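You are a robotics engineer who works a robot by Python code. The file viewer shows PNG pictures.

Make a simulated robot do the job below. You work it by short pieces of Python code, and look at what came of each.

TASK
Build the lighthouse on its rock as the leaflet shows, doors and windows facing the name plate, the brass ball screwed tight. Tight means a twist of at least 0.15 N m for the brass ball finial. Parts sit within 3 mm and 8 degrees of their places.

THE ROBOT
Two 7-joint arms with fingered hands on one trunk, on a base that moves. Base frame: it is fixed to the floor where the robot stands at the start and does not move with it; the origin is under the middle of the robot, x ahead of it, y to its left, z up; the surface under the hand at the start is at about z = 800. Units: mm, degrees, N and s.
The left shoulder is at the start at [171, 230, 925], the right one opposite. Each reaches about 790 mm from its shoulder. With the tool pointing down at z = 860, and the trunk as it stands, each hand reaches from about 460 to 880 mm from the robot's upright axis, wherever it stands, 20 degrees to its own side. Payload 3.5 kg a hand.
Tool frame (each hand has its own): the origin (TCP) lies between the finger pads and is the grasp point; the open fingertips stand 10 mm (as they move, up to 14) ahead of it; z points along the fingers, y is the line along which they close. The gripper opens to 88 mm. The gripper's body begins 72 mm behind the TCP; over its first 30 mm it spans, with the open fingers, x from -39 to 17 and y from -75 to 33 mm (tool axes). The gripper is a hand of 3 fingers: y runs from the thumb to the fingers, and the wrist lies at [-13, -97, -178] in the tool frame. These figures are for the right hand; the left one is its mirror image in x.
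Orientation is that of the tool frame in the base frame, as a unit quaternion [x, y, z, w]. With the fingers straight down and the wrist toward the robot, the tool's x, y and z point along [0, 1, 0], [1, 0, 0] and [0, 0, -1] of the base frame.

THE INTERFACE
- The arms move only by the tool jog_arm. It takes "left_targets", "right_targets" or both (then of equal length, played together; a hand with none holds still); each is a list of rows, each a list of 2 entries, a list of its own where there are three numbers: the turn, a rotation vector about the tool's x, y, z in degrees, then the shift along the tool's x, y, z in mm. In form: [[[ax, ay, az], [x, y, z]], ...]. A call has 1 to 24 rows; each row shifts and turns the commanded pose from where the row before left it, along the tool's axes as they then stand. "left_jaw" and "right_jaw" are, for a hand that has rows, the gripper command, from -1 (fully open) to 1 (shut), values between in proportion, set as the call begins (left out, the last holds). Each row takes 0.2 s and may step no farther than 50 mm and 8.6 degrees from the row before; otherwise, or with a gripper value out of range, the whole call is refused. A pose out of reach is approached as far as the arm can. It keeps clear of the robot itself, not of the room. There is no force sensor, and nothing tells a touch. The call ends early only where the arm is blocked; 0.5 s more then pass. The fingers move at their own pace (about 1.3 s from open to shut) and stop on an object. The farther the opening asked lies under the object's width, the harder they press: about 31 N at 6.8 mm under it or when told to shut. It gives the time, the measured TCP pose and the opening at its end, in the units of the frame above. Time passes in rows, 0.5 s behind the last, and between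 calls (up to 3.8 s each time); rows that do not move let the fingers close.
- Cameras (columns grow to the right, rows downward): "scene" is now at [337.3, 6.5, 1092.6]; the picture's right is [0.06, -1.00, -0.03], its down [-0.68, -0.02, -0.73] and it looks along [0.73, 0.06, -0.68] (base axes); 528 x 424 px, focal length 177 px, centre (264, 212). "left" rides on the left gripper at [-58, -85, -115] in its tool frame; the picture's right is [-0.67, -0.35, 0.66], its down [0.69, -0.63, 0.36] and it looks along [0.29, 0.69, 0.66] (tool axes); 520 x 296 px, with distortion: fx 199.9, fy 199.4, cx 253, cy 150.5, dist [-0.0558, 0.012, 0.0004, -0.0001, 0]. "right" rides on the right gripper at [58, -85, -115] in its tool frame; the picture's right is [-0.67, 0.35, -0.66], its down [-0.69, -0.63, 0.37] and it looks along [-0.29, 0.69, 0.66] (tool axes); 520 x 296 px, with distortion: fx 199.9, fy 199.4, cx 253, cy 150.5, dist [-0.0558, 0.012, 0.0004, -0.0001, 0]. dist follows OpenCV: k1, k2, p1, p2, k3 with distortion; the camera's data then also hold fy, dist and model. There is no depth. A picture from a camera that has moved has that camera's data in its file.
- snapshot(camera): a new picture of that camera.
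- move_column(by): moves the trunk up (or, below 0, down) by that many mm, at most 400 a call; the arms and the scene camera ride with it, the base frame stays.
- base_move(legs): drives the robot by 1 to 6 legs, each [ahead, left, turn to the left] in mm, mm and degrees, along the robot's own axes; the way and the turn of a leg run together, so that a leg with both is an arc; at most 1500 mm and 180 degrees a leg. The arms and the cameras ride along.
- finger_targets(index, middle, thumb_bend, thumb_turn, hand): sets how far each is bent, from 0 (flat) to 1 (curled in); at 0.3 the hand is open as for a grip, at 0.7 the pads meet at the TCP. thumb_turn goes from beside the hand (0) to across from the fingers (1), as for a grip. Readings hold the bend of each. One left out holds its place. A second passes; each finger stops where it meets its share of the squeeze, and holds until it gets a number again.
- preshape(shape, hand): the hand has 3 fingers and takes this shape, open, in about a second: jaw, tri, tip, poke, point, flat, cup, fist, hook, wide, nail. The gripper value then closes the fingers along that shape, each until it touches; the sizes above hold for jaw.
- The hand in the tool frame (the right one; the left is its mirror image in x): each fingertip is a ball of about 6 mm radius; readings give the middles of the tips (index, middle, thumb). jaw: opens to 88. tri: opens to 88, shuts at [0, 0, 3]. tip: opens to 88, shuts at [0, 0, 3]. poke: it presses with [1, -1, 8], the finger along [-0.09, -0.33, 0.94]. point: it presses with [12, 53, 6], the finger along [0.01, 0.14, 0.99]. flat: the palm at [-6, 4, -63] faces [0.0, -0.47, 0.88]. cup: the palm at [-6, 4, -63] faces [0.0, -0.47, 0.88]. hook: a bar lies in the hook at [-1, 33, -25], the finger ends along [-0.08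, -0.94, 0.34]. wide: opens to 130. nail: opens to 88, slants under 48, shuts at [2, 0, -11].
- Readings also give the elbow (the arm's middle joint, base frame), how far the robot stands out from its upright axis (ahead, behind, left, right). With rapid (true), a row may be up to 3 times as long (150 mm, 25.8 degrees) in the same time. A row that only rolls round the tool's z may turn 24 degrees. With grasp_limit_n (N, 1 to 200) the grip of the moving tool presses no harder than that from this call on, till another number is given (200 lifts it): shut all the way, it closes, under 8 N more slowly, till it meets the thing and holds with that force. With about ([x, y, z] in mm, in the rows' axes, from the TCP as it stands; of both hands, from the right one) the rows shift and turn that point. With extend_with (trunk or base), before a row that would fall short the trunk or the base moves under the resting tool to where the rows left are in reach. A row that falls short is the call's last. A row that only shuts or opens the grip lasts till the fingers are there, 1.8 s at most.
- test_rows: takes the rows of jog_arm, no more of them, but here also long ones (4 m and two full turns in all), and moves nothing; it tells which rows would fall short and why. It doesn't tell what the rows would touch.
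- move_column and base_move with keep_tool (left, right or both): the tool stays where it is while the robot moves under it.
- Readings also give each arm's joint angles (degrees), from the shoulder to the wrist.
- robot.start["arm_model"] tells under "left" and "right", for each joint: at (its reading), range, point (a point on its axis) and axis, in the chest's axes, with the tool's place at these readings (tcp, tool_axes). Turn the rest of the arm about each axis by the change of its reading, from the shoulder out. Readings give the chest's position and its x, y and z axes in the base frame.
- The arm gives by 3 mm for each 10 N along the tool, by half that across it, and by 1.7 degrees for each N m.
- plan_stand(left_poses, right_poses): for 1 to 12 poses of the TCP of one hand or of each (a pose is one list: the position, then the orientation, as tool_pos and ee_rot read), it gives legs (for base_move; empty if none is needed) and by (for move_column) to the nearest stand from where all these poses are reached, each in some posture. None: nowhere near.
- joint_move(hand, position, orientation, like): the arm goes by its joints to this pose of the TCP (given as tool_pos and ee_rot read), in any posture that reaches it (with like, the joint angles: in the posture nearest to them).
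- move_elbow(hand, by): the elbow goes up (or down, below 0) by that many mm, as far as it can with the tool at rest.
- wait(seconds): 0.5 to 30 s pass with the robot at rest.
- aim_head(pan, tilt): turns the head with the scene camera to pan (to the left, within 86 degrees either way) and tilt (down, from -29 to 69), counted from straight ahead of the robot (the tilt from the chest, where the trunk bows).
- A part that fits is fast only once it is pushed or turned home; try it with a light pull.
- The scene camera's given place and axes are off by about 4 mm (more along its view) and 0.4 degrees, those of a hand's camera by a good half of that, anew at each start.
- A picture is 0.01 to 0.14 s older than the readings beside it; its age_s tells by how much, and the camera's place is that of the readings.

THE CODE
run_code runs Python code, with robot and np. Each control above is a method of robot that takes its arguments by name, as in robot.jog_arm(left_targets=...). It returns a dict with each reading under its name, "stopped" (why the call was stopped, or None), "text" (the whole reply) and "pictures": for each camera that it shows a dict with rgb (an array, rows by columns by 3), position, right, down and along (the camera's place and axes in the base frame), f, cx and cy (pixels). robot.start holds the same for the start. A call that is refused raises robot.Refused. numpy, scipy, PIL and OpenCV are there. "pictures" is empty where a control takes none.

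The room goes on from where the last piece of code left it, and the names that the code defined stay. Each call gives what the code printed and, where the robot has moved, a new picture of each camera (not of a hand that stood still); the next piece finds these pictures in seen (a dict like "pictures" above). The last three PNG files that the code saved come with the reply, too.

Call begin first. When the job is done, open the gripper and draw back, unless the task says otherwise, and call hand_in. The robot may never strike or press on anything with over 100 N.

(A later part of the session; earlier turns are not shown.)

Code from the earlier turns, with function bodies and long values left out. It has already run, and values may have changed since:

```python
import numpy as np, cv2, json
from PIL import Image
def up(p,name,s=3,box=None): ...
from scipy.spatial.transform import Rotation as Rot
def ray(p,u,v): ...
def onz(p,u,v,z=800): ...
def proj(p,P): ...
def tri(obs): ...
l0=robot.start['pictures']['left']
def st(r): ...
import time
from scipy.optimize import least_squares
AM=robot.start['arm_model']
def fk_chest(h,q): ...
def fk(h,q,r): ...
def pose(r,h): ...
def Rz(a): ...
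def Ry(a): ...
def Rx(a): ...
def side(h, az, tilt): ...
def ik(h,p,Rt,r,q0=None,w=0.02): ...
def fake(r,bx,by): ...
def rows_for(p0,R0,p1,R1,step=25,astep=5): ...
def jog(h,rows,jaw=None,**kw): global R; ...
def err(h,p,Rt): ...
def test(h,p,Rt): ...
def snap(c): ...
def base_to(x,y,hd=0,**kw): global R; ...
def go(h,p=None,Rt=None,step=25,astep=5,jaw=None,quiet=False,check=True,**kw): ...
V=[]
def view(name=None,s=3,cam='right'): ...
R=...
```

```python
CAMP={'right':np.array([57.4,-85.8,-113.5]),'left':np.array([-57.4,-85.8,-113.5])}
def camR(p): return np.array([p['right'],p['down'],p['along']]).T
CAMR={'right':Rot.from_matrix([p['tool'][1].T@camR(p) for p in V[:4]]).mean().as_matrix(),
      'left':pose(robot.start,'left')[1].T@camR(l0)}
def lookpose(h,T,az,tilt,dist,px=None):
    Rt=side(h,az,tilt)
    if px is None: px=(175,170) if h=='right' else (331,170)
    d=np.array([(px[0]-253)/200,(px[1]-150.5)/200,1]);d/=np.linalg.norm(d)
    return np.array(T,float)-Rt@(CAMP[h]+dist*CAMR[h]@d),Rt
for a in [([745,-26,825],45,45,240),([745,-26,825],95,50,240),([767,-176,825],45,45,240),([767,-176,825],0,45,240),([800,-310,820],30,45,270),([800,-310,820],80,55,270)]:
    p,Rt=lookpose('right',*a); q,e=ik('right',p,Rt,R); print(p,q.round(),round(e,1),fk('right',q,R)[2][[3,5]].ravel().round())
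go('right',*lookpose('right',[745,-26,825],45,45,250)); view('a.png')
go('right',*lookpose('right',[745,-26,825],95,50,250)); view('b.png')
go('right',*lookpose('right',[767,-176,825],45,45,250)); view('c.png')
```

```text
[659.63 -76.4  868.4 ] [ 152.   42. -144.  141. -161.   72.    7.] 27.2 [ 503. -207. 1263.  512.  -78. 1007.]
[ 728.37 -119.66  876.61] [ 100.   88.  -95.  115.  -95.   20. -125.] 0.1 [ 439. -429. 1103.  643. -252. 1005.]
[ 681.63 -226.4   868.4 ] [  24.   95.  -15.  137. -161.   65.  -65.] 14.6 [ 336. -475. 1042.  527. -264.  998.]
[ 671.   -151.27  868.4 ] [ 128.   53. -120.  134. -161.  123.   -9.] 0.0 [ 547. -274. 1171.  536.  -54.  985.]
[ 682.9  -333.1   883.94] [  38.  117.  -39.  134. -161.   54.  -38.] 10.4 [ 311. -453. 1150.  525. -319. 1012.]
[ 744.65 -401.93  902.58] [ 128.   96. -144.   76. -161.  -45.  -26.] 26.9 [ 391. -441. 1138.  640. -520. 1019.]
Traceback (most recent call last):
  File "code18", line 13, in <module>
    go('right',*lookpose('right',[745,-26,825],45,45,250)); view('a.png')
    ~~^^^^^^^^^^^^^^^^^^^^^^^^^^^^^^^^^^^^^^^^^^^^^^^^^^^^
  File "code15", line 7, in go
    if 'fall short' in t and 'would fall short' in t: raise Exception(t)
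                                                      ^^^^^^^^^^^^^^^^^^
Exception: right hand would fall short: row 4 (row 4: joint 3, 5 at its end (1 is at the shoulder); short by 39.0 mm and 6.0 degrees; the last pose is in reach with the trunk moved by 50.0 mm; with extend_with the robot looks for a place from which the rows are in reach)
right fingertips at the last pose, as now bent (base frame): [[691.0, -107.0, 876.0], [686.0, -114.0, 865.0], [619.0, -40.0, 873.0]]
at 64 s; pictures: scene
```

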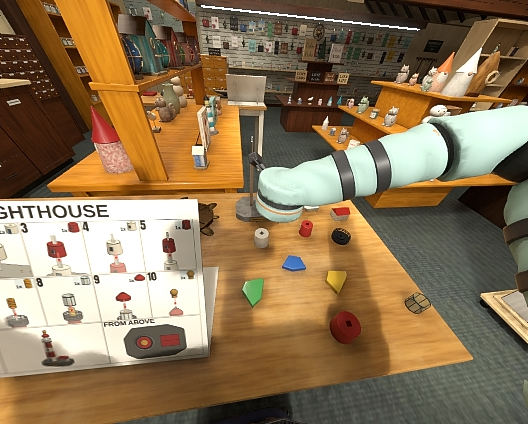

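```python
CH={0:(np.array([113.4,0,914.9]),np.array(robot.start['chest axes'])),100:(np.array([60.4,0,1036.5]),np.array([[0.9573,0,-0.289],[0,1,0],[0.289,0,0.9573]]))}
def fake(bx,by,tr=100,hd=0):
    c,A=CH[tr]; return {'chest position':Rz(hd)@c+[bx,by,0],'chest axes':(Rz(hd)@A.T).T}
QC={'right':np.array([100,70,-70,90,-125,85,-90.]),'left':np.array([100,70,-70,90,125,-85,90.])}
def ikm(h,p,Rt,F,q0=None):
    rg=np.array(AM[h]['range']); q0=QC[h] if q0 is None else q0
    def f(q):
        pp,RR,pts=fk(h,q,F)
        m=np.minimum(q-rg[:,0],rg[:,1]-q)
        return np.r_[pp-p,200*Rot.from_matrix(RR.T@Rt).as_rotvec(),0.01*(q-QC[h]),0.05*np.maximum(0,25-m),0.02*max(0,980-pts[3][2])]
    s=least_squares(f,q0,bounds=(rg[:,0],rg[:,1]),max_nfev=40)
    q=s.x
    return q,np.linalg.norm(s.fun[:6]),np.minimum(q-rg[:,0],rg[:,1]-q).min()
F=fake(0,0)
t0=time.time()
for tilt in (45,90):
  print('tilt',tilt)
  for x in (500,600,700,780):
    for y in (0,-200,-400):
        s=''
        for az in (-30,0,30,60,90,120,150):
            q,e,m=ikm('right',np.array([x,y,825.]),side('right',az,tilt),F)
            s+=('%4d'%m if e<1 else '   .')
        print(x,'%5d'%y,s)
print(time.time()-t0)
```

```text
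tilt 45
500     0   23  23  16   .   .  32   .
500  -200   23  12   .   .  17   .   .
500  -400    6   .   .   .   1  12   .
600     0   17  22  16   .  14   0   .
600  -200   23  14   .   .  37   .   .
600  -400   15   0   .  38  16  23   .
700     0    .  23  19   4  44   .   .
700  -200   23  19   2  10   9   .   .
700  -400   22  10   2  40   .   .   .
780     0    .   .  22  20   7   .   .
780  -200    .  22  15  28   .   .   .
780  -400    .  20  18   9   .   .   .
tilt 90
500     0   24  30  29  24  21  20  21
500  -200   27  27  23  14  11  15   .
500  -400   24  22  16  16  22   .   6
600     0    .  27  27  24  23  31   .
600  -200   27  27  24  22  22  17   .
600  -400   28  24  22  23  20   .   1
700     0    .   .   .  25  29   9   3
700  -200    .  24  24  24  31   .   5
700  -400    .  25  24  31   1   0   .
780     0    .   .   .   .   .   .   .
780  -200    .   .   .  30  11   .   .
780  -400    .   .   .  14   .   .   .
38.16895127296448
at 64 s; pictures: none, as the robot has not moved
```

```python
go('right',[760,-100,1000],side('right',10,70))
print(test('right',[700,-120,1000],side('right',-35,90)))
go('right',[700,-120,1000],side('right',-35,90)); view('a.png')
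```

```text
right at [760.2 -99.1 999.5] err [ 0.2  0.9 -0.5] [0.32, 0.25, -0.03] w 87.7 elb [518.4, -255.1, 1229.6] J [142, 52, -109, 99, -128, 116, -66]
every row is in reach
right fingertips at the last pose, as now bent (base frame): [[677.0, -163.0, 997.0], [665.0, -156.0, 996.0], [730.0, -79.0, 998.0]]
right at [ 701.5 -119.8  998.7] err [ 1.5  0.2 -1.3] [-0.29, -0.15, -0.28] w 87.7 elb [527.2, -220.6, 1234.5] J [143, 45, -120, 79, -110, 146, -69]
view 4 right
at 69 s; pictures: scene, right, a.png
```

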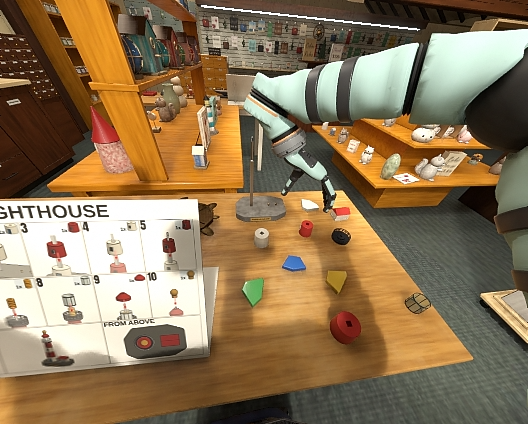

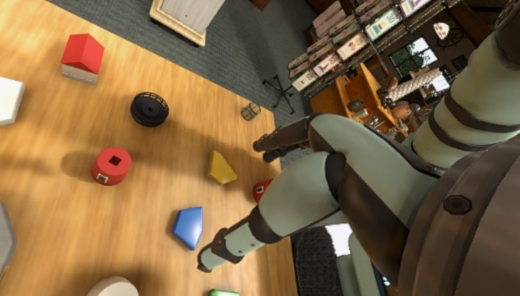

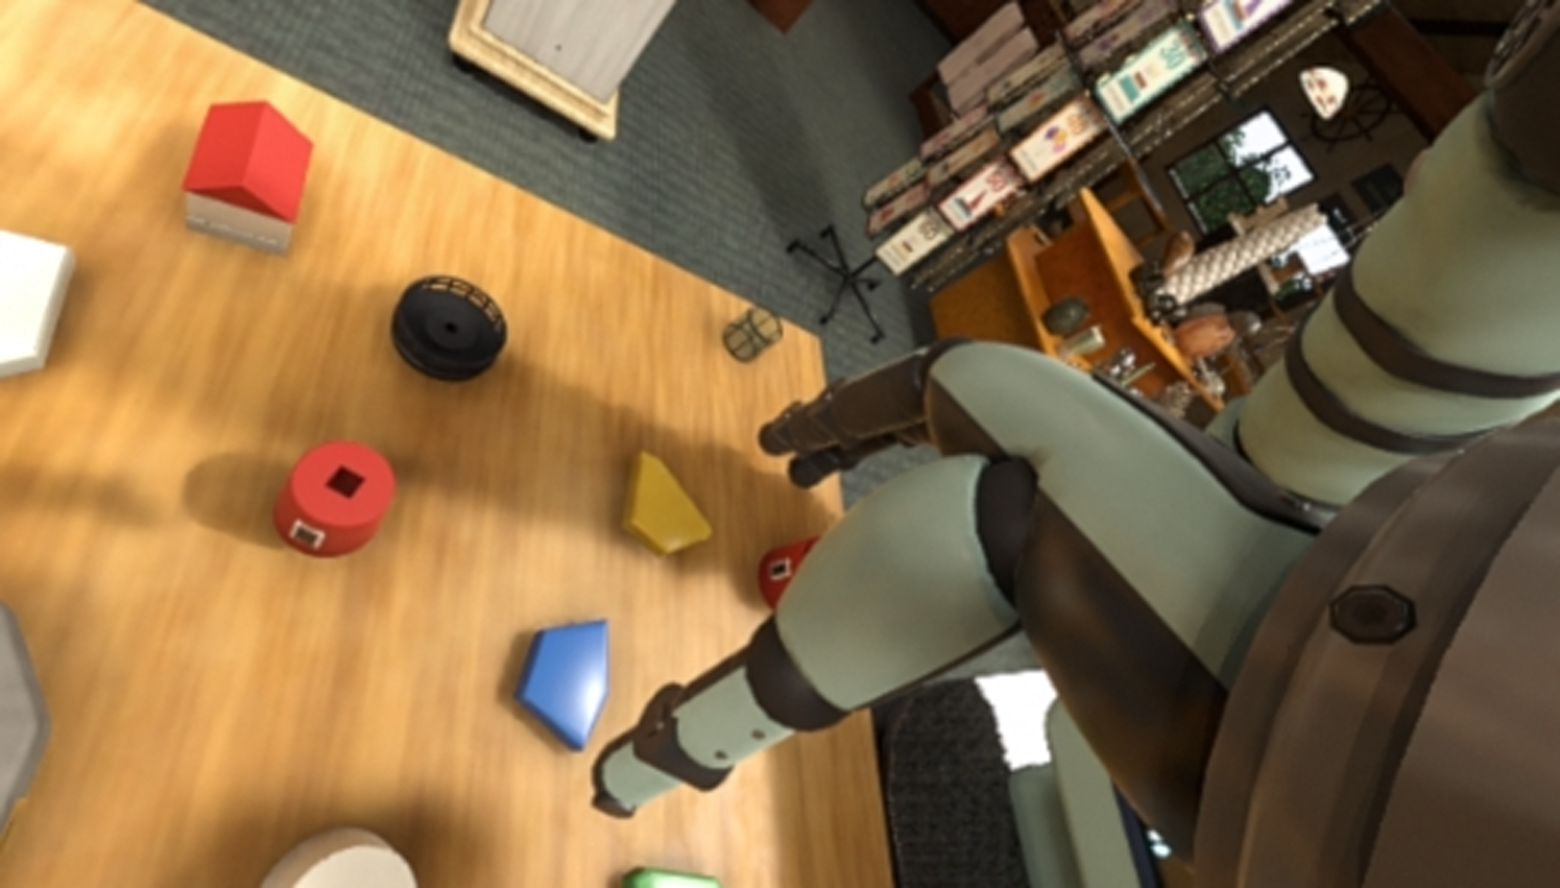

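```python
def tryview(p,Rt,name=None):
    try:
        go('right',p,Rt,quiet=True); view(name)
    except Exception as e: print('skip',str(e)[:200])
tryview([700,-60,950],side('right',-30,90),'a.png')
tryview([720,-200,930],side('right',0,90))
tryview([760,-220,930],side('right',30,80))
tryview([760,-220,930],side('right',60,90))
tryview([740,-250,930],side('right',90,90),'b.png')
tryview([760,-150,950],side('right',120,85),'c.png')
tryview([760,-150,1000],side('right',90,70))
tryview([800,-110,1000],side('right',70,60))
st(R)
```

```text
view 5 right
view 6 right
view 7 right
view 8 right
view 9 right
skip right hand would fall short: row 4 (row 4: joint 7 at its end (1 is at the shoulder); short by 10.0 mm and 3.0 degrees; another posture of the arm reaches the last pose; with extend_with the robot loo
view 10 right
view 11 right
t 80.3 stopped None
left [630.7, 341.7, 1229.6] [0.706, 0.708, -0.001, 0.002] w 87.6 J [149.8, 88.0, -76.1, 96.3, 149.6, -129.8, 89.8] elb [392.6, 522.2, 1219.0]
right [801.3, -107.5, 1003.0] [0.793, 0.552, 0.214, -0.145] w 87.7 J [132.1, 77.4, -104.2, 107.7, -117.1, 56.1, -96.3] elb [471.7, -375.1, 1180.4]
base [170.7, 64.0, 0.3] trunk [-123.0, 332.0] chest [232.6, 62.4, 1033.0]
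at 80 s; pictures: scene, right, a.png, b.png
```

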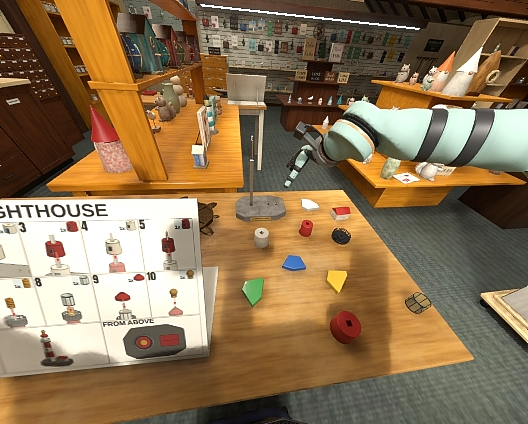

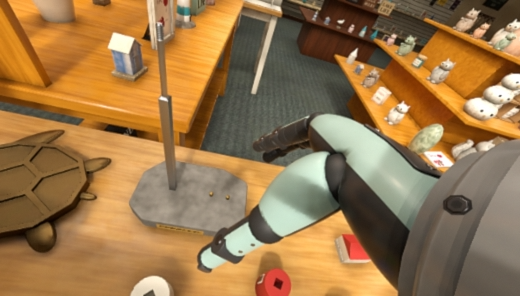

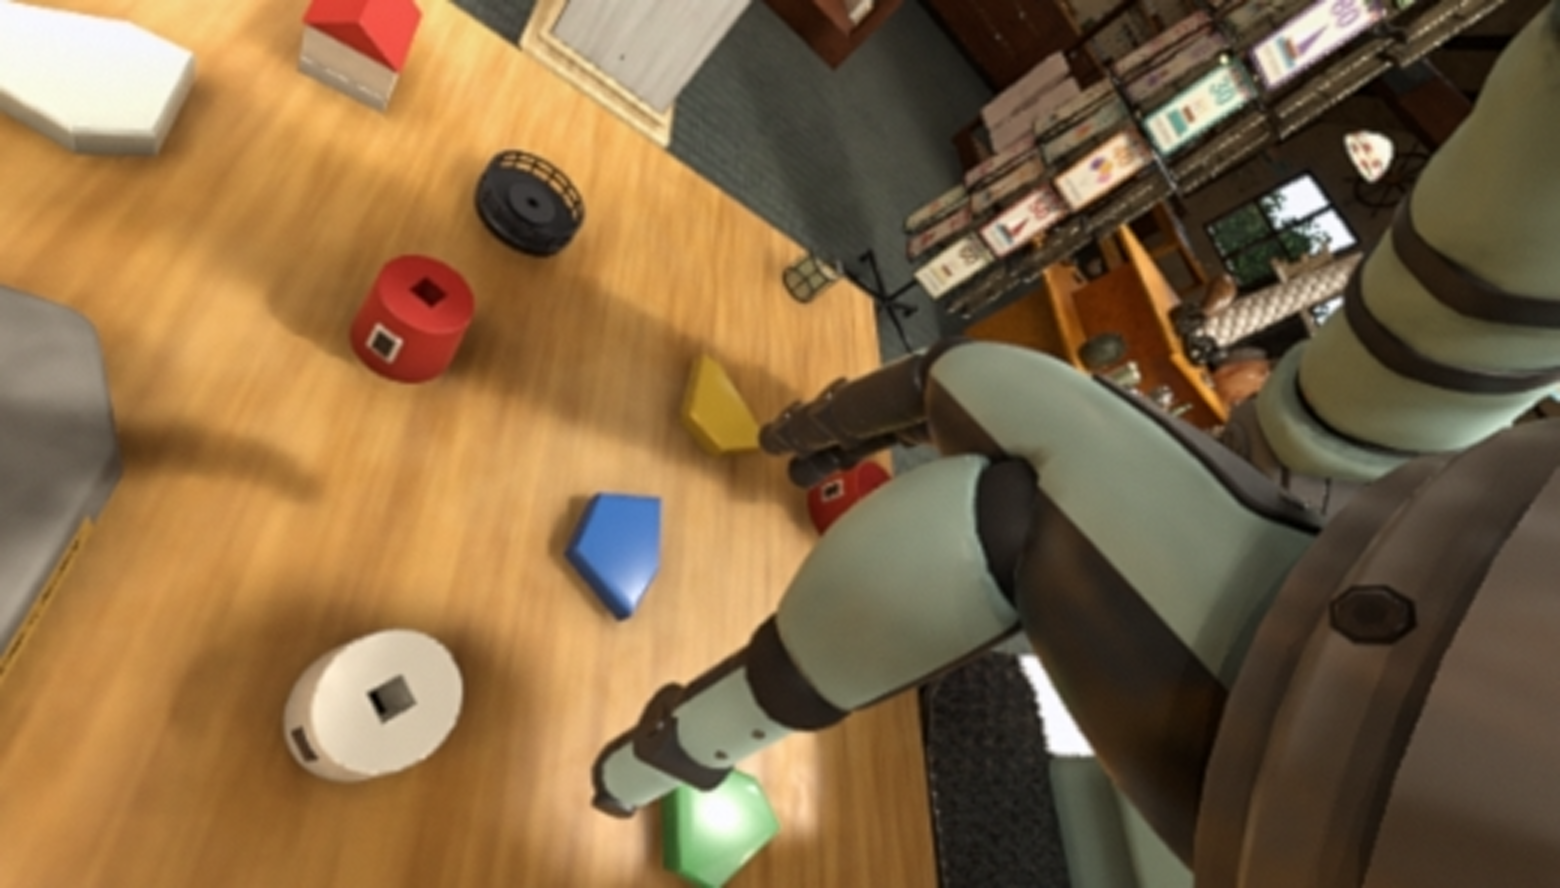

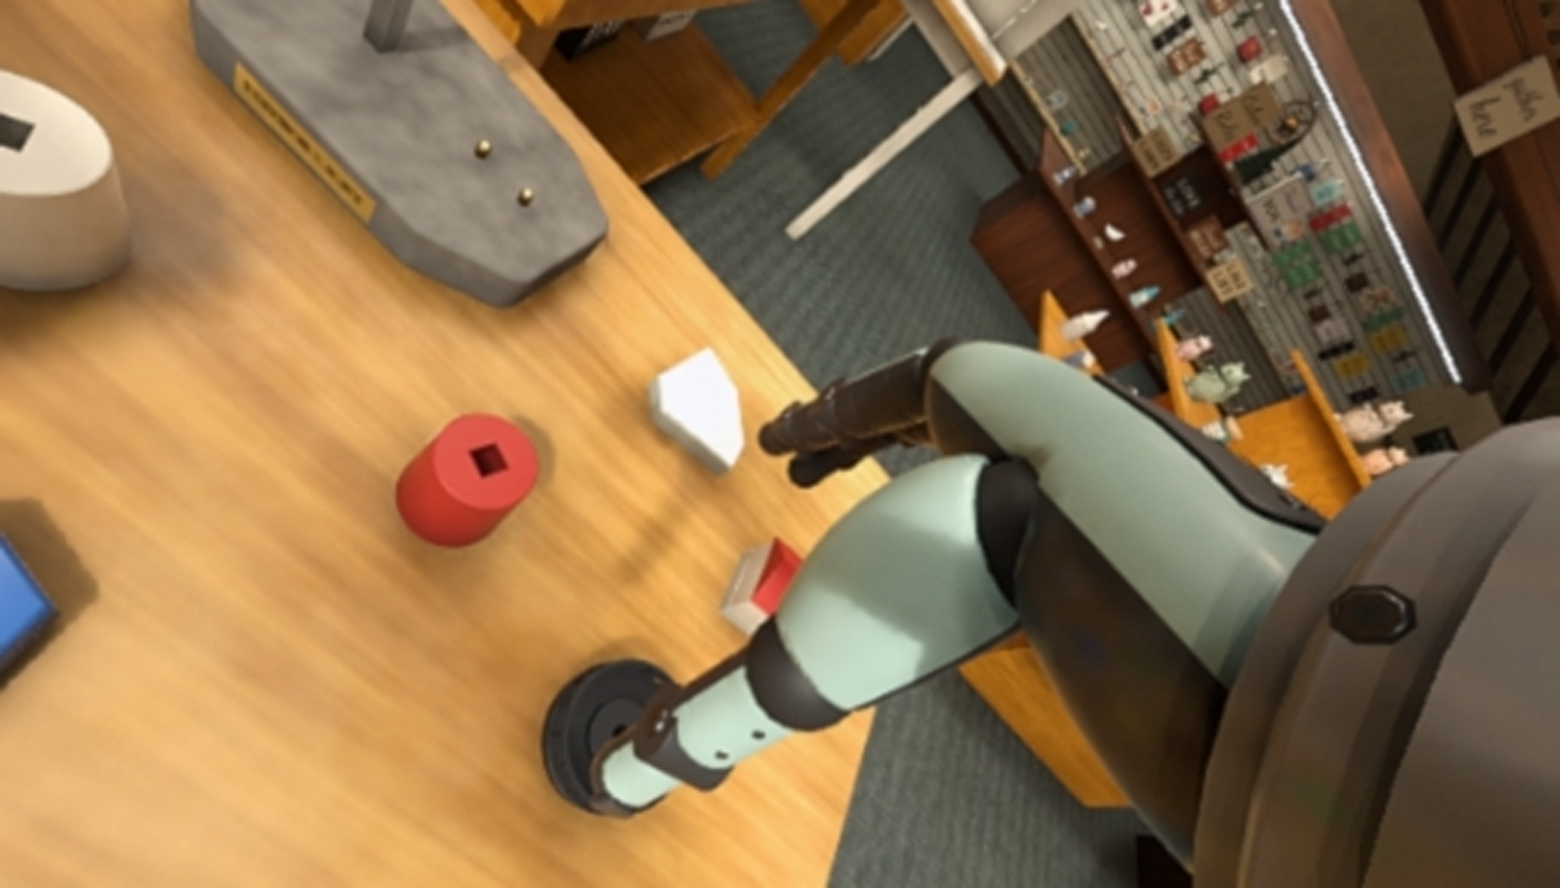

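```python
from scipy.sparse import lil_matrix
HM=np.ones((296,520),np.uint8)*255
cv2.fillPoly(HM,[np.array([[190,275],[192,245],[245,205],[255,170],[245,140],[305,108],[350,108],[435,160],[520,130],[520,296],[375,296],[340,220],[270,255]])],0)
sift=cv2.SIFT_create(contrastThreshold=0.012,edgeThreshold=8)
KR=np.array([[199.9,0,253],[0,199.4,150.5],[0,0,1.]]); DR=np.array([-0.0558,0.012,0.0004,-0.0001,0])
def und(uv): 
    uv=np.asarray(uv,float).reshape(-1,2); xd=(uv-[253,150.5])/[199.9,199.4]; x=xd.copy(); k1,k2,p1,p2,_=DR
    for _ in range(15):
        r2=(x**2).sum(1); c=1+k1*r2+k2*r2*r2
        dx=np.stack([2*p1*x[:,0]*x[:,1]+p2*(r2+2*x[:,0]**2),p1*(r2+2*x[:,1]**2)+2*p2*x[:,0]*x[:,1]],1)
        x=(xd-dx)/c[:,None]
    return x
def feats(p):
    if 'kp' not in p:
        g=cv2.cvtColor(np.asarray(p['rgb']),cv2.COLOR_RGB2GRAY)
        k,d=sift.detectAndCompute(g,HM)
        p['kp']=np.array([a.pt for a in k])-0.25; d=np.sqrt(d/d.sum(1,keepdims=True)); p['des']=d; p['xn']=und(p['kp'])
    return p
def orth(M):
    u,_,vt=np.linalg.svd(M); return u@vt
def match(a,b,tol=3.0):
    Ra,Rb=orth(camR(a)),orth(camR(b))
    da=np.c_[a['xn'],np.ones(len(a['xn']))]@Ra.T; db=np.c_[b['xn'],np.ones(len(b['xn']))]@Rb.T
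    da/=np.linalg.norm(da,axis=1)[:,None]; db/=np.linalg.norm(db,axis=1)[:,None]
    D=np.sqrt(np.maximum(0,2-2*a['des']@b['des'].T))
    j=D.argmin(1); Ds=np.sort(D,1); i=np.arange(len(j))
    ok=(Ds[:,0]<0.8*Ds[:,1])&(D.argmin(0)[j]==i)
    t=b['position']-a['position']; t=t/np.linalg.norm(t)
    n=np.cross(t,da); n/=np.linalg.norm(n,axis=1)[:,None]
    ok&=np.abs((n*db[j]).sum(1))*200<tol
    return [(a_,b_) for a_,b_ in zip(i[ok],j[ok])]
def build_tracks(Vs):
    par={}
    def fd(x):
        while par.setdefault(x,x)!=x: par[x]=par[par[x]]; x=par[x]
        return x
    for a in range(len(Vs)):
        for b in range(a+1,len(Vs)):
            for i,j in match(feats(Vs[a]),feats(Vs[b])): par[fd((a,i))]=fd((b,j))
    T={}
    for x in list(par): T.setdefault(fd(x),[]).append(x)
    out=[]
    for t in T.values():
        if len({a for a,_ in t})!=len(t) or len(t)<2: continue
        A=np.zeros((3,3));bb=np.zeros(3);ds=[]
        for a,i in t:
            d=camR(Vs[a])@np.r_[Vs[a]['xn'][i],1]; d/=np.linalg.norm(d); M=np.eye(3)-np.outer(d,d);A+=M;bb+=M@Vs[a]['position'];ds.append(d)
        X=np.linalg.solve(A+1e-9*np.eye(3),bb)
        e=[np.linalg.norm(proj(Vs[a],X)[0]-Vs[a]['kp'][i]) for a,i in t]
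        dep=[(X-Vs[a]['position'])@Vs[a]['along'] for a,i in t]
        if max(e)<3.5 and min(dep)>60 and max(dep)<8000: out.append((t,X))
    return out
t0=time.time(); TR=build_tracks(V); print(len(TR),np.bincount([len(t) for t,_ in TR]),[len(p['kp']) for p in V],time.time()-t0)
print(np.bincount([a for t,X in TR for a,_ in t]), np.bincount([a for t,X in TR for a,_ in t if np.linalg.norm(X-[800,-100,800])<400]))
```

```text
1541 [  0   0 843 332 196  94  50  21   5] [1232, 1224, 1030, 980, 915, 829, 689, 970, 956, 963, 1090, 1051] 4.794296741485596
[615 710 353 409 159 146  76 299 400 254 444 558] [117 131  69  30  45  39  46  76 101  91 159 158]
at 80 s; pictures: none, as the robot has not moved
```

```python
import scipy.sparse as sp, scipy.sparse.linalg as spl
def skew(v):
    S=np.zeros(v.shape[:-1]+(3,3)); S[...,0,1]=-v[...,2];S[...,0,2]=v[...,1];S[...,1,0]=v[...,2];S[...,1,2]=-v[...,0];S[...,2,0]=-v[...,1];S[...,2,1]=v[...,0]; return S
def BA(Vs,TR,iters=12,sig=0.35,verbose=True):
    n=len(Vs); m=len(TR)
    nomP=np.mean([p['tool'][1].T@(p['position']-p['tool'][0]) for p in Vs],0)
    nomR=Rot.from_matrix([p['tool'][1].T@orth(camR(p)) for p in Vs]).mean().as_matrix()
    tR=[Rot.from_matrix([p['tool'][1],orth(camR(p))@nomR.T]).mean().as_matrix() for p in Vs]
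    tP=[(p['tool'][0]+p['position']-Rt@nomP)/2 for p,Rt in zip(Vs,tR)]
    C=np.array([p['position'] for p in Vs],float); Rc=np.array([orth(camR(p)) for p in Vs])
    X=np.array([x for _,x in TR]); mP=nomP.copy(); mR=nomR.copy()
    vi=np.array([a for t,_ in TR for a,_ in t]); pi=np.array([k for k,(t,_) in enumerate(TR) for _ in t]); ob=np.array([Vs[a]['xn'][i] for t,_ in TR for a,i in t])
    N=6*n+6+3*m; sp_,sr=0.55,np.radians(0.07)
    for it in range(iters):
        Y=np.einsum('nji,nj->ni',Rc[vi],X[pi]-C[vi]); r=(Y[:,:2]/Y[:,2:]-ob)*200/sig
        nr=np.linalg.norm(r,axis=1); w=1/np.sqrt(1+(nr/1.5)**2)
        Jy=np.zeros((len(Y),2,3));Jy[:,0,0]=1/Y[:,2];Jy[:,1,1]=1/Y[:,2];Jy[:,:,2]=-Y[:,:2]/Y[:,2:]**2;Jy*=(200/sig*w)[:,None,None]
        JX=Jy@Rc[vi].transpose(0,2,1); Jr=Jy@skew(Y)
        blk=np.concatenate([-JX,Jr,JX],2)
        cols=np.concatenate([6*vi[:,None]+np.arange(6),6*n+6+3*pi[:,None]+np.arange(3)],1)
        J=sp.coo_matrix((blk.ravel(),(np.repeat(np.arange(2*len(Y)),9),np.repeat(cols[:,None,:],2,1).ravel())),shape=(2*len(Y),N))
        Jp=np.zeros((6*n+6,6*n+6));rp=np.zeros(6*n+6)
        for a in range(n):
            rp[6*a:6*a+3]=(C[a]-tP[a]-tR[a]@mP)/sp_; Jp[6*a:6*a+3,6*a:6*a+3]=np.eye(3)/sp_; Jp[6*a:6*a+3,6*n:6*n+3]=-tR[a]/sp_
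            rp[6*a+3:6*a+6]=Rot.from_matrix((tR[a]@mR).T@Rc[a]).as_rotvec()/sr; Jp[6*a+3:6*a+6,6*a+3:6*a+6]=np.eye(3)/sr; Jp[6*a+3:6*a+6,6*n+3:]=-np.eye(3)/sr
        rp[6*n:6*n+3]=(mP-nomP)/2.5; Jp[6*n:6*n+3,6*n:6*n+3]=np.eye(3)/2.5
        Jf=sp.vstack([J,sp.hstack([sp.coo_matrix(Jp),sp.coo_matrix((6*n+6,3*m))])]).tocsr(); rf=np.r_[(r*w[:,None]).ravel(),rp]
        H=(Jf.T@Jf).tocsc(); H=H+sp.diags(np.r_[np.zeros(6*n+6),np.full(3*m,2e-6)])
        lu=spl.splu(H.tocsc(),permc_spec='MMD_AT_PLUS_A',diag_pivot_thresh=0); d=-lu.solve(Jf.T@rf)
        for a in range(n): C[a]+=d[6*a:6*a+3]; Rc[a]=Rc[a]@Rot.from_rotvec(d[6*a+3:6*a+6]).as_matrix()
        mP+=d[6*n:6*n+3]; mR=mR@Rot.from_rotvec(d[6*n+3:6*n+6]).as_matrix(); X+=d[6*n+6:].reshape(-1,3)
    E=np.zeros((N,3));E[6*n:6*n+3]=np.eye(3); cov=lu.solve(E)[6*n:6*n+3]
    if verbose:
        print('median px',np.median(nr)*sig,'nom',nomP,'mount',mP,'+-',np.sqrt(np.diag(cov)),'rot',Rot.from_matrix(nomR.T@mR).as_rotvec(degrees=True))
        e1=np.array([C[a]-tR[a]@mP-Vs[a]['tool'][0] for a in range(n)]); e2=np.array([C[a]-tR[a]@mP-(Vs[a]['position']-tR[a]@nomP) for a in range(n)])
        print('res tool',e1.std(0),'res cam',e2.std(0),'avg',((e1+e2)/2).std(0),'rot',np.degrees(rp[:6*n].reshape(-1,6)[:,3:].std(0)*sr))
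    return dict(C=C,Rc=Rc,X=X,mP=mP,mR=mR,nomP=nomP,nomR=nomR,good=np.bincount(pi,weights=nr*sig>1.0,minlength=m)==0)
t0=time.time(); B=BA(V,TR); print(time.time()-t0)
```

```text
median px 0.17395860173584576 nom [  57.88  -85.69 -113.44] mount [  57.28  -81.18 -112.09] +- [0.3  0.35 0.53] rot [-0.16  0.1   0.  ]
res tool [0.49 0.72 0.56] res cam [0.63 0.48 0.46] avg [0.43 0.37 0.25] rot [0.05 0.06 0.05]
1.3684370517730713
at 80 s; pictures: none, as the robot has not moved
```

```python
def toolcam(mP,mR): return dict(position=mP,right=mR[:,0],down=mR[:,1],along=mR[:,2],f=199.9,fy=199.4,cx=253,cy=150.5,dist=DR)
def overlay(p,curves,box,s=8,gamma=1.0):
    im=np.asarray(p['rgb'] if isinstance(p,dict) else p)
    box=[int(round(b)) for b in box]
    M=np.array([[s,0,(0.5-box[0])*s-0.5],[0,s,(0.5-box[1])*s-0.5]],float)
    im=cv2.warpAffine(im,M,((box[2]-box[0])*s,(box[3]-box[1])*s),flags=cv2.INTER_CUBIC)
    if gamma!=1: im=(255*(im/255.)**gamma).astype(np.uint8)
    im=np.ascontiguousarray(im)
    for uv,col in curves:
        q=(np.atleast_2d(uv)-box[:2]+0.5)*s-0.5
        for a in q:
            if np.all(np.abs(a)<1e4): cv2.circle(im,(int(round(a[0]*4)),int(round(a[1]*4))),5,col,-1,cv2.LINE_AA,2)
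    return im
def sph(cam,c,r,n=36):
    d=np.array(c)-cam['position']; L=np.linalg.norm(d); d=d/L
    u=np.cross(d,[0.1,0.2,1]);u/=np.linalg.norm(u);v=np.cross(d,u); a=np.linspace(0,2*np.pi,n,endpoint=False)
    return proj(cam,np.array(c)-d*r*r/L+r*np.sqrt(1-r*r/L/L)*(np.outer(np.cos(a),u)+np.outer(np.sin(a),v)))
cn=toolcam(B['nomP'],B['nomR']); cf=toolcam(B['mP'],B['mR'])
cur=[(sph(cn,t,6),(255,0,0)) for t in R['right_fingertips']]+[(sph(cf,t,6),(0,255,0)) for t in R['right_fingertips']]
a=overlay(V[1],cur,(240,120,290,170),14,0.7); b=overlay(V[2],cur,(185,235,235,285),14,0.7)
Image.fromarray(np.hstack([a,b])).save('a.png'); print(R['right_fingertips'])
```

```text
[[4.7, 48.8, 2.1], [-9.3, 50.4, 3.2], [-0.1, -49.6, 0.2]]
at 80 s; pictures: a.png
```

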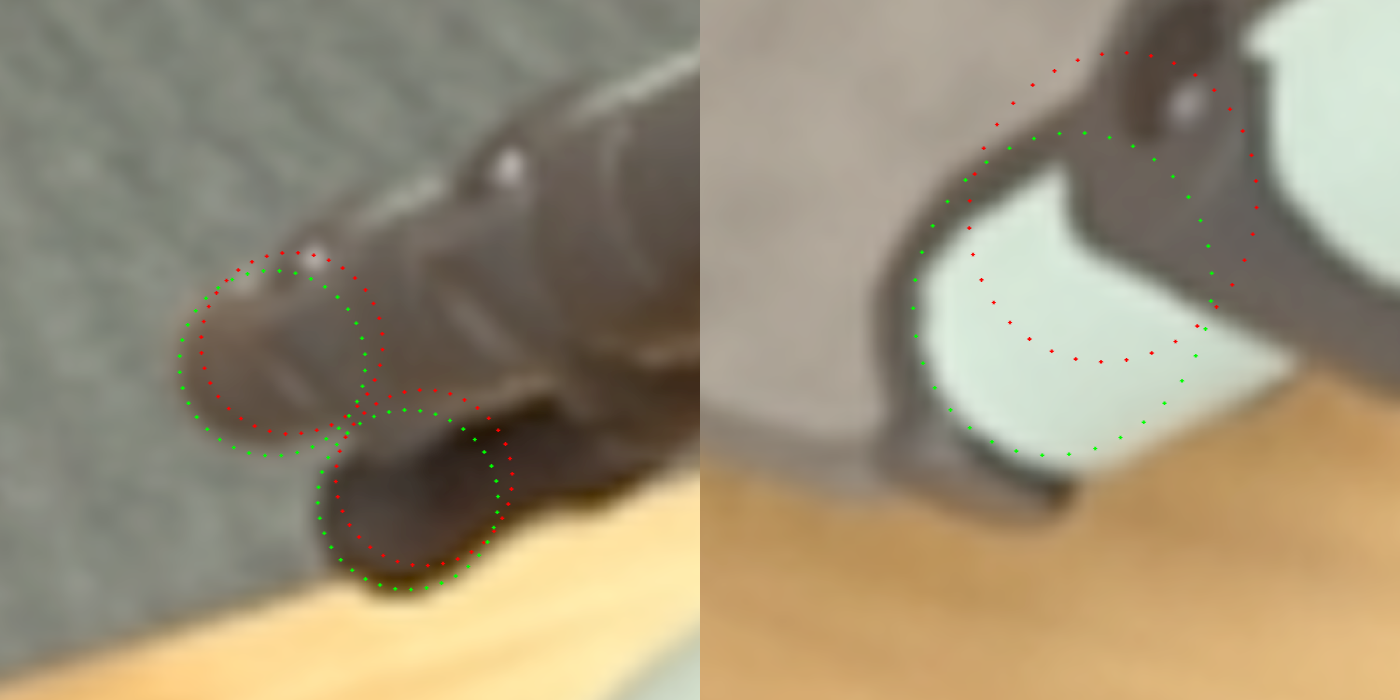

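```python
def setcam(p,C,Rc): 
    q=dict(p); q['position']=C.copy(); q['right'],q['down'],q['along']=Rc[:,0].copy(),Rc[:,1].copy(),Rc[:,2].copy(); return q
W=[setcam(p,B['C'][i],B['Rc'][i]) for i,p in enumerate(V)]
MP,MR,NP,NR=B['mP'],B['mR'],B['nomP'],B['nomR']
def t3(*obs): 
    X,r=tri([(W[i],(u+0.5)/3-0.5,(v+0.5)/3-0.5) for i,u,v in obs]); return X,r
print('tip',t3((0,252,263),(1,194,298),(2,249,149),(3,2,44)))
print('shoulder',t3((0,331,396),(1,321,478),(2,355,368),(3,231,367)))
print('pin1',t3((0,545,568),(1,597,667),(2,592,663),(3,579,600),(9,483,147)))
print('pin2',t3((0,585,557),(1,646,652),(2,644,679),(3,625,568),(9,526,196)))
print('sred hole',t3((1,881,798),(4,345,481),(5,428,291),(9,489,460)))
print('white hole',t3((0,494,796),(5,391,698)))
print('gallery hole',t3((1,1096,790),(4,451,328),(5,532,202)))
X=B['X'][B['good']]; m=(X[:,0]>450)&(X[:,0]<970)&(X[:,1]>-400)&(X[:,1]<100)&(abs(X[:,2]-800)<45)
print(np.sort(X[m,2]).round(0))
```

```text
tip (array([ 897.25,  -22.67, 1068.77]), array([0.39, 0.3 , 0.4 , 0.3 ]))
shoulder (array([898.74, -22.58, 999.07]), array([0.89, 0.51, 0.32, 0.23]))
pin1 (array([893.88, -85.1 , 830.23]), array([0.73, 0.51, 0.38, 0.19, 0.3 ]))
pin2 (array([ 892.1 , -113.06,  829.42]), array([0.62, 0.36, 0.25, 0.17, 0.07]))
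sred hole (array([ 768.83, -188.36,  841.09]), array([0.38, 0.26, 0.21, 0.12]))
white hole (array([747.78, -36.37, 840.47]), array([0.13, 0.13]))
gallery hole (array([ 730.44, -297.13,  811.49]), array([0.17, 0.26, 0.19]))
[760. 766. 769. 775. 777. 778. 778. 782. 784. 786. 787. 788. 791. 791. 792. 792. 792. 793. 793. 795. 795. 796. 796. 796. 796. 797. 797. 797. 797. 797. 797.
 797. 797. 798. 798. 798. 798. 798. 798. 798. 798. 798. 798. 798. 798. 798. 799. 799. 799. 799. 799. 799. 799. 799. 799. 799. 799. 799. 799. 799. 799. 799.
 799. 799. 800. 800. 800. 800. 800. 800. 800. 800. 800. 800. 800. 800. 800. 800. 800. 800. 800. 800. 800. 800. 800. 800. 800. 800. 800. 800. 800. 801. 801.
 801. 801. 801. 801. 801. 801. 801. 802. 802. 802. 802. 802. 802. 802. 803. 803. 803. 803. 804. 804. 805. 805. 805. 806. 806. 806. 807. 808. 808. 809. 809.
 810. 811. 811. 813. 813. 813. 814. 814. 814. 814. 815. 815. 816. 816. 817. 818. 820. 820. 821. 822. 822. 822. 823. 823. 823. 823. 823. 823. 824. 824. 824.
 824. 824. 824. 824. 824. 824. 825. 825. 825. 825. 825. 825. 825. 825. 825. 825. 825. 825. 825. 825. 825. 825. 825. 825. 825. 825. 825. 826. 826. 826. 826.
 826. 826. 826. 826. 826. 826. 826. 826. 826. 826. 826. 826. 826. 826. 826. 826. 826. 826. 826. 826. 826. 826. 827. 827. 827. 827. 827. 827. 827. 827. 827.
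 827. 828. 828. 828. 828. 828. 828. 829. 830. 832. 832. 835. 836. 836. 837. 838. 839. 840. 840. 840. 840. 840. 841.]
at 80 s; pictures: none, as the robot has not moved
```

```python
from scipy.ndimage import map_coordinates, gaussian_filter1d
def sample(p,uv):
    im=np.asarray(p['rgb']).astype(float)
    return np.stack([map_coordinates(im[...,c],[uv[...,1],uv[...,0]],order=3,mode='nearest') for c in range(3)],-1)
def inmask(p,uv):
    H,Wd=np.asarray(p['rgb']).shape[:2]
    ok=(uv[:,0]>2)&(uv[:,0]<Wd-3)&(uv[:,1]>2)&(uv[:,1]<H-3)
    if p.get('mask') is not None:
        u=np.clip(uv,0,[Wd-1,H-1]).round().astype(int); ok&=p['mask'][u[:,1],u[:,0]]>0
    return ok
def edgefit(views,model,x0,sig,searches=(4,2.5,1.5,1.5),thr=6,verbose=True):
    x=np.array(x0,float); x0=x.copy(); sig=np.array(sig,float)
    for S in searches:
        data=[]
        for p in views:
            P,T=model(x,p); uv=proj(p,P); t=proj(p,P+0.05*T)-uv; t/=np.linalg.norm(t,axis=1)[:,None]; nn=np.stack([-t[:,1],t[:,0]],1)
            s=np.arange(-S-1,S+1.01,0.125); pr=sample(p,uv[:,None]+s[None,:,None]*nn[:,None])
            g=np.linalg.norm(gaussian_filter1d(pr,3,axis=1,order=1,mode='nearest'),axis=2)*8
            pk=(g[:,1:-1]>=g[:,:-2])&(g[:,1:-1]>=g[:,2:]); sc=g[:,1:-1]*pk*np.exp(-0.5*(s[1:-1]/S)**2)*(abs(s[1:-1])<=S)
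            k=sc.argmax(1)+1; gk=g[np.arange(len(k)),k]; ok=(sc.max(1)>thr)&inmask(p,uv)
            data.append((uv+s[k][:,None]*nn,nn,ok*np.minimum(1,gk/25)))
        def f(x): return np.concatenate([((proj(p,model(x,p)[0])-e)*nn).sum(1)*w/0.3 for p,(e,nn,w) in zip(views,data)]+[(x-x0)/sig])
        s_=least_squares(f,x,loss='soft_l1',x_scale=np.minimum(sig,1)); x=s_.x
    if verbose:
        rr=[((proj(p,model(x,p)[0])-e)*nn).sum(1)[w>0] for p,(e,nn,w) in zip(views,data)]
        print('fit',x,'n',[len(r) for r in rr],'medabs',[round(float(np.median(abs(r))),2) if len(r) else None for r in rr])
    return x
def circ(c,r,n=40,a0=0,a1=360,A=np.eye(3)):
    a=np.radians(np.linspace(a0,a1,n,endpoint=(a1-a0<360)))
    return np.array(c)+r*np.c_[np.cos(a),np.sin(a),0*a]@A.T, np.c_[-np.sin(a),np.cos(a),0*a]@A.T
def seg(a,b,n=6,m=0.15):
    a=np.array(a,float);b=np.array(b,float); t=np.linspace(m,1-m,n)[:,None]; return a+t*(b-a),np.tile((b-a)/np.linalg.norm(b-a),(n,1))
def cat(*L): return np.vstack([a for a,_ in L]),np.vstack([b for _,b in L])
def sq(c,s,yaw,n=5,A=np.eye(3)):
    k=[np.array(c)+A@Rz(yaw)@np.array([a*s/2,b*s/2,0]) for a,b in((1,1),(-1,1),(-1,-1),(1,-1))]
    return cat(*[seg(k[i],k[(i+1)%4],n,0.22) for i in range(4)])
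def silh(p,c0,r0,c1,r1,n=10,m=0.1):
    c0=np.array(c0,float);c1=np.array(c1,float); ax=(c1-c0); L=np.linalg.norm(ax); ax=ax/L
    v=p['position']-c0; h=v@ax; u=v-h*ax; d=np.linalg.norm(u); u/=d; w=np.cross(ax,u)
    cs=np.clip((r0+(r1-r0)*h/L)/d,-1,1); sn=np.sqrt(1-cs*cs)
    return cat(*[seg(c0+r0*(cs*u+k*sn*w),c1+r1*(cs*u+k*sn*w),n,m) for k in(1,-1)])
def show(views,model,x,name,pad=12,size=420,gamma=0.8,extra=None):
    ims=[]
    for p in views:
        uv=proj(p,model(x,p)[0]); lo=uv.min(0)-pad; hi=uv.max(0)+pad; c=(lo+hi)/2; L=max(hi-lo); s=max(1,int(size/L)); L=size//s
        b0=(c-L/2).round().astype(int)
        im=overlay(p,[(uv,(0,255,0))]+([(proj(p,extra),(255,0,255))] if extra is not None else []),(b0[0],b0[1],b0[0]+L,b0[1]+L),s,gamma); o=np.zeros((size,size,3),np.uint8); o[:im.shape[0],:im.shape[1]]=im; ims.append(o)
    k=min(len(ims),max(1,1700//size))
    while len(ims)%k: ims.append(0*ims[0])
    Image.fromarray(np.vstack([np.hstack(ims[i:i+k]) for i in range(0,len(ims),k)])).save(name)
def m_rod(x,p): return silh(p,[x[0],x[1],1004],x[2],[x[0],x[1],1054],x[2],20)
vs=[W[i] for i in (1,2,3,10,11)]
xr=edgefit(vs,m_rod,[897.7,-22.6,3],[3,3,1],(2,1.5,1.5)); 
def m_post(x,p):
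    k=np.array([Rz(x[3])@np.array([a,b,0])*x[2]/2+[x[0],x[1],0] for a,b in((1,1),(-1,1),(-1,-1),(1,-1))])
    d=k-p['position']; c=k.mean(0)-p['position']; ang=np.arctan2(c[0]*d[:,1]-c[1]*d[:,0],c[0]*d[:,0]+c[1]*d[:,1])
    return cat(*[seg(k[i]+[0,0,830],k[i]+[0,0,993],25,0.02) for i in (ang.argmin(),ang.argmax())])
xp=edgefit(vs,m_post,[897.7,-22.6,10,-3.5],[3,3,2,0.3],(2,1.5,1.5))
show(vs[:4],m_rod,xr,'a.png',pad=22); show(vs[:4],m_post,xp,'b.png',size=800)
```

```text
fit [897.75 -22.62   2.9 ] n [40, 40, 38, 35, 40] medabs [0.0, 0.12, 0.25, 0.12, 0.13]
fit [897.87 -22.54   9.75  -4.34] n [50, 50, 50, 50, 49] medabs [0.12, 0.13, 0.13, 0.13, 0.12]
at 80 s; pictures: a.png, b.png
```

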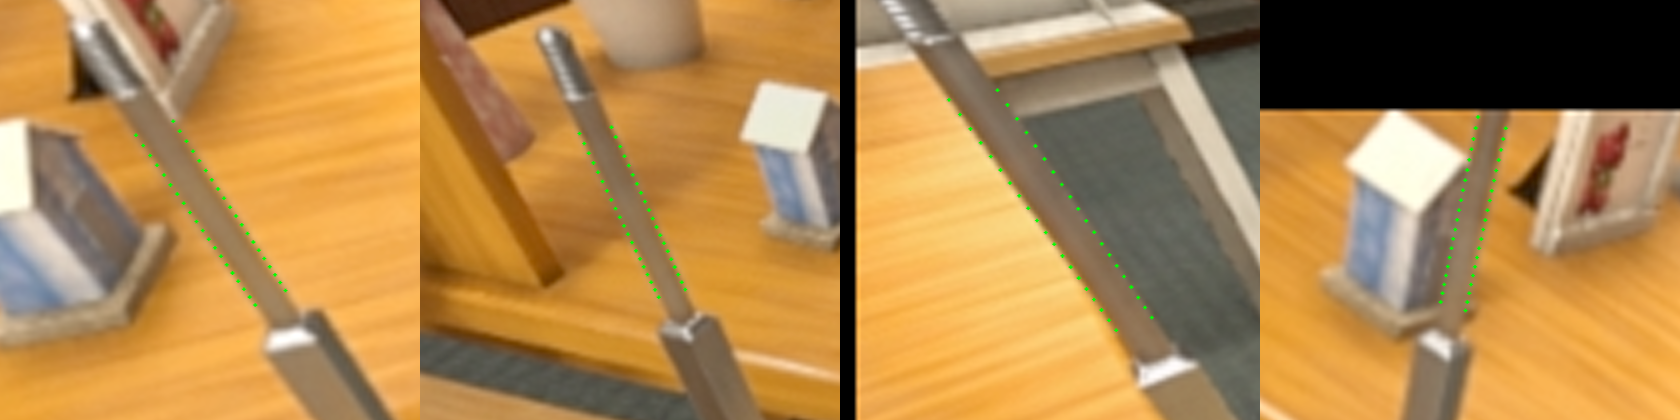

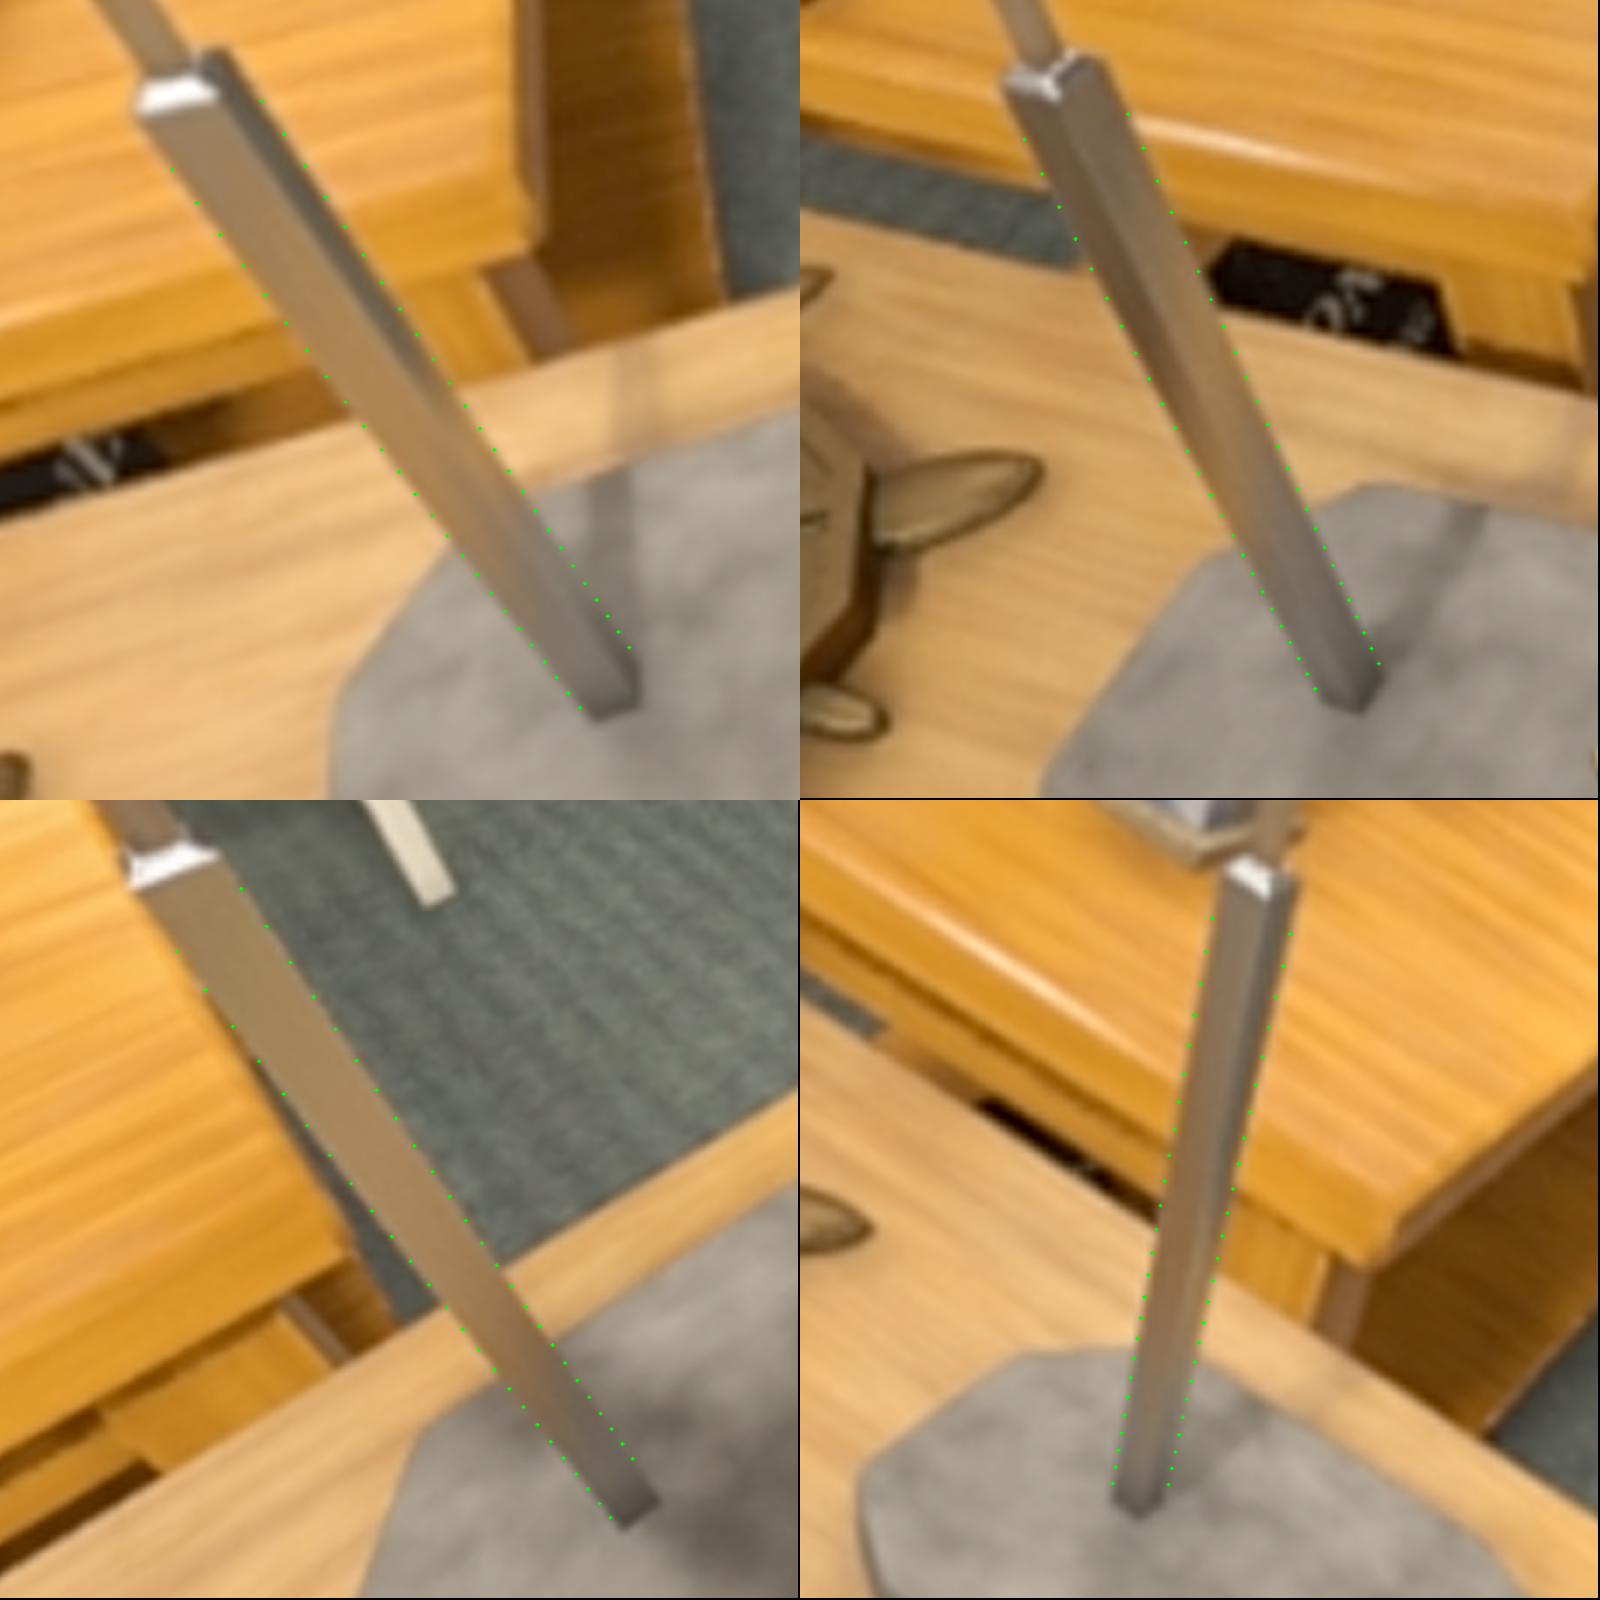

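```python
ROD=np.array([897.8,-22.6]); RYAW=-3.6
for p in W: p['mask']=HM
def m_drum(x,p,A=np.eye(3),hole=True):
    cx,cy,zt,rt,rb,hs,yaw,H=x[:8]
    top=np.array([cx,cy,zt]); bot=top-A[:,2]*H
    v=A.T@(p['position']-top); az=np.degrees(np.arctan2(v[1],v[0]))
    L=[circ(top,rt,40,A=A),silh(p,bot,rb,top,rt,8,0.15),circ(bot,rb,14,az-65,az+65,A=A)]
    if hole: L.append(sq(top,hs,yaw,6,A))
    return cat(*L)
def topview(p,c,z,half=40,s=10):
    g=(np.arange(2*half*s)+0.5)/s-half
    Xg,Yg=np.meshgrid(-g,-g,indexing='ij')  # up=+x, left=+y
    uv=proj(p,np.c_[Xg.ravel()+c[0],Yg.ravel()+c[1],np.full(Xg.size,z)]).reshape(Xg.shape+(2,)).astype(np.float32)
    im=cv2.remap(np.asarray(p['rgb']),uv[...,0],uv[...,1],cv2.INTER_CUBIC)
    for k in range(-half//10*10,half+1,10):
        q=int((half-k)*s); col=(0,255,255) if k==0 else (0,200,0)
        im[q:q+1,::6]=col; im[::6,q:q+1]=col
    return im
Image.fromarray(np.hstack([topview(W[5],[768.8,-188.4],841,30,7),topview(W[9],[768.8,-188.4],841,30,7),topview(W[5],[747.8,-36.4],841,30,7),topview(W[0],[747.8,-36.4],841,30,7)])).save('a.png')
```

```text
at 80 s; pictures: a.png
```

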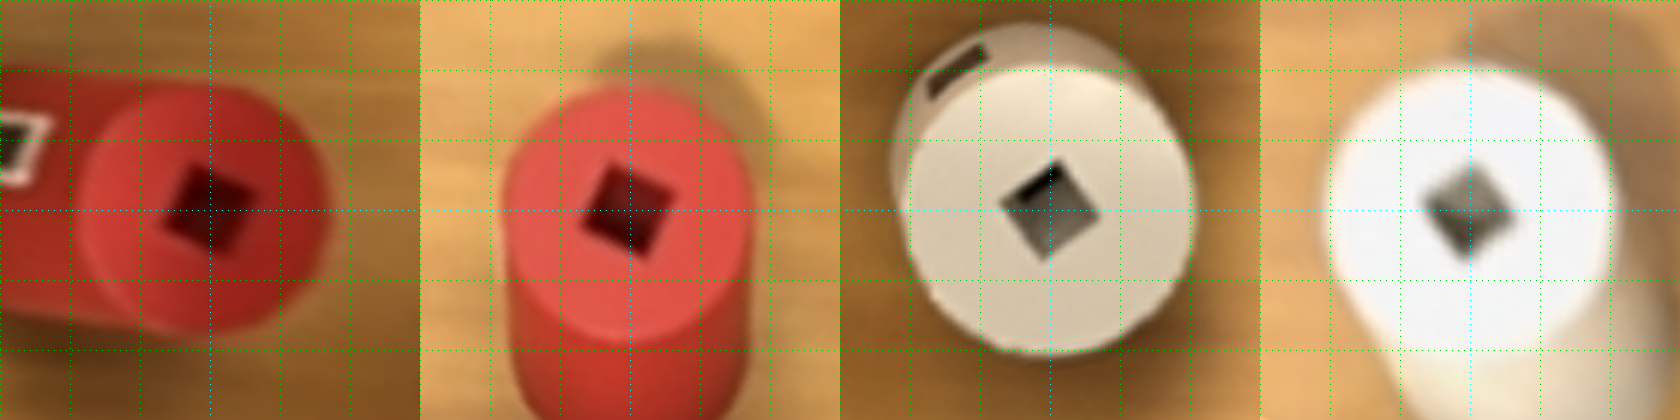

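```python
vs=[W[i] for i in (1,4,5,9)]
xs=edgefit(vs,m_drum,[768.8,-188.4,841,18,20,10.8,64,41],[3,3,3,3,3,2,10,3]); show(vs,m_drum,xs,'a.png')
vs=[W[i] for i in (0,5,9,10)]
xw=edgefit(vs,m_drum,[747.8,-36.4,841,21,23,10.8,36,41],[3,3,3,3,3,2,10,3]); show(vs,m_drum,xw,'b.png')
```

```text
fit [ 768.62 -188.19  840.8    18.09   20.61   10.28   64.86   41.33] n [93, 94, 94, 94] medabs [0.25, 0.19, 0.24, 0.14]
fit [747.79 -36.41 840.78  20.8   23.53  10.32  36.45  41.34] n [92, 94, 43, 94] medabs [0.13, 0.12, 0.12, 0.13]
at 80 s; pictures: a.png, b.png
```

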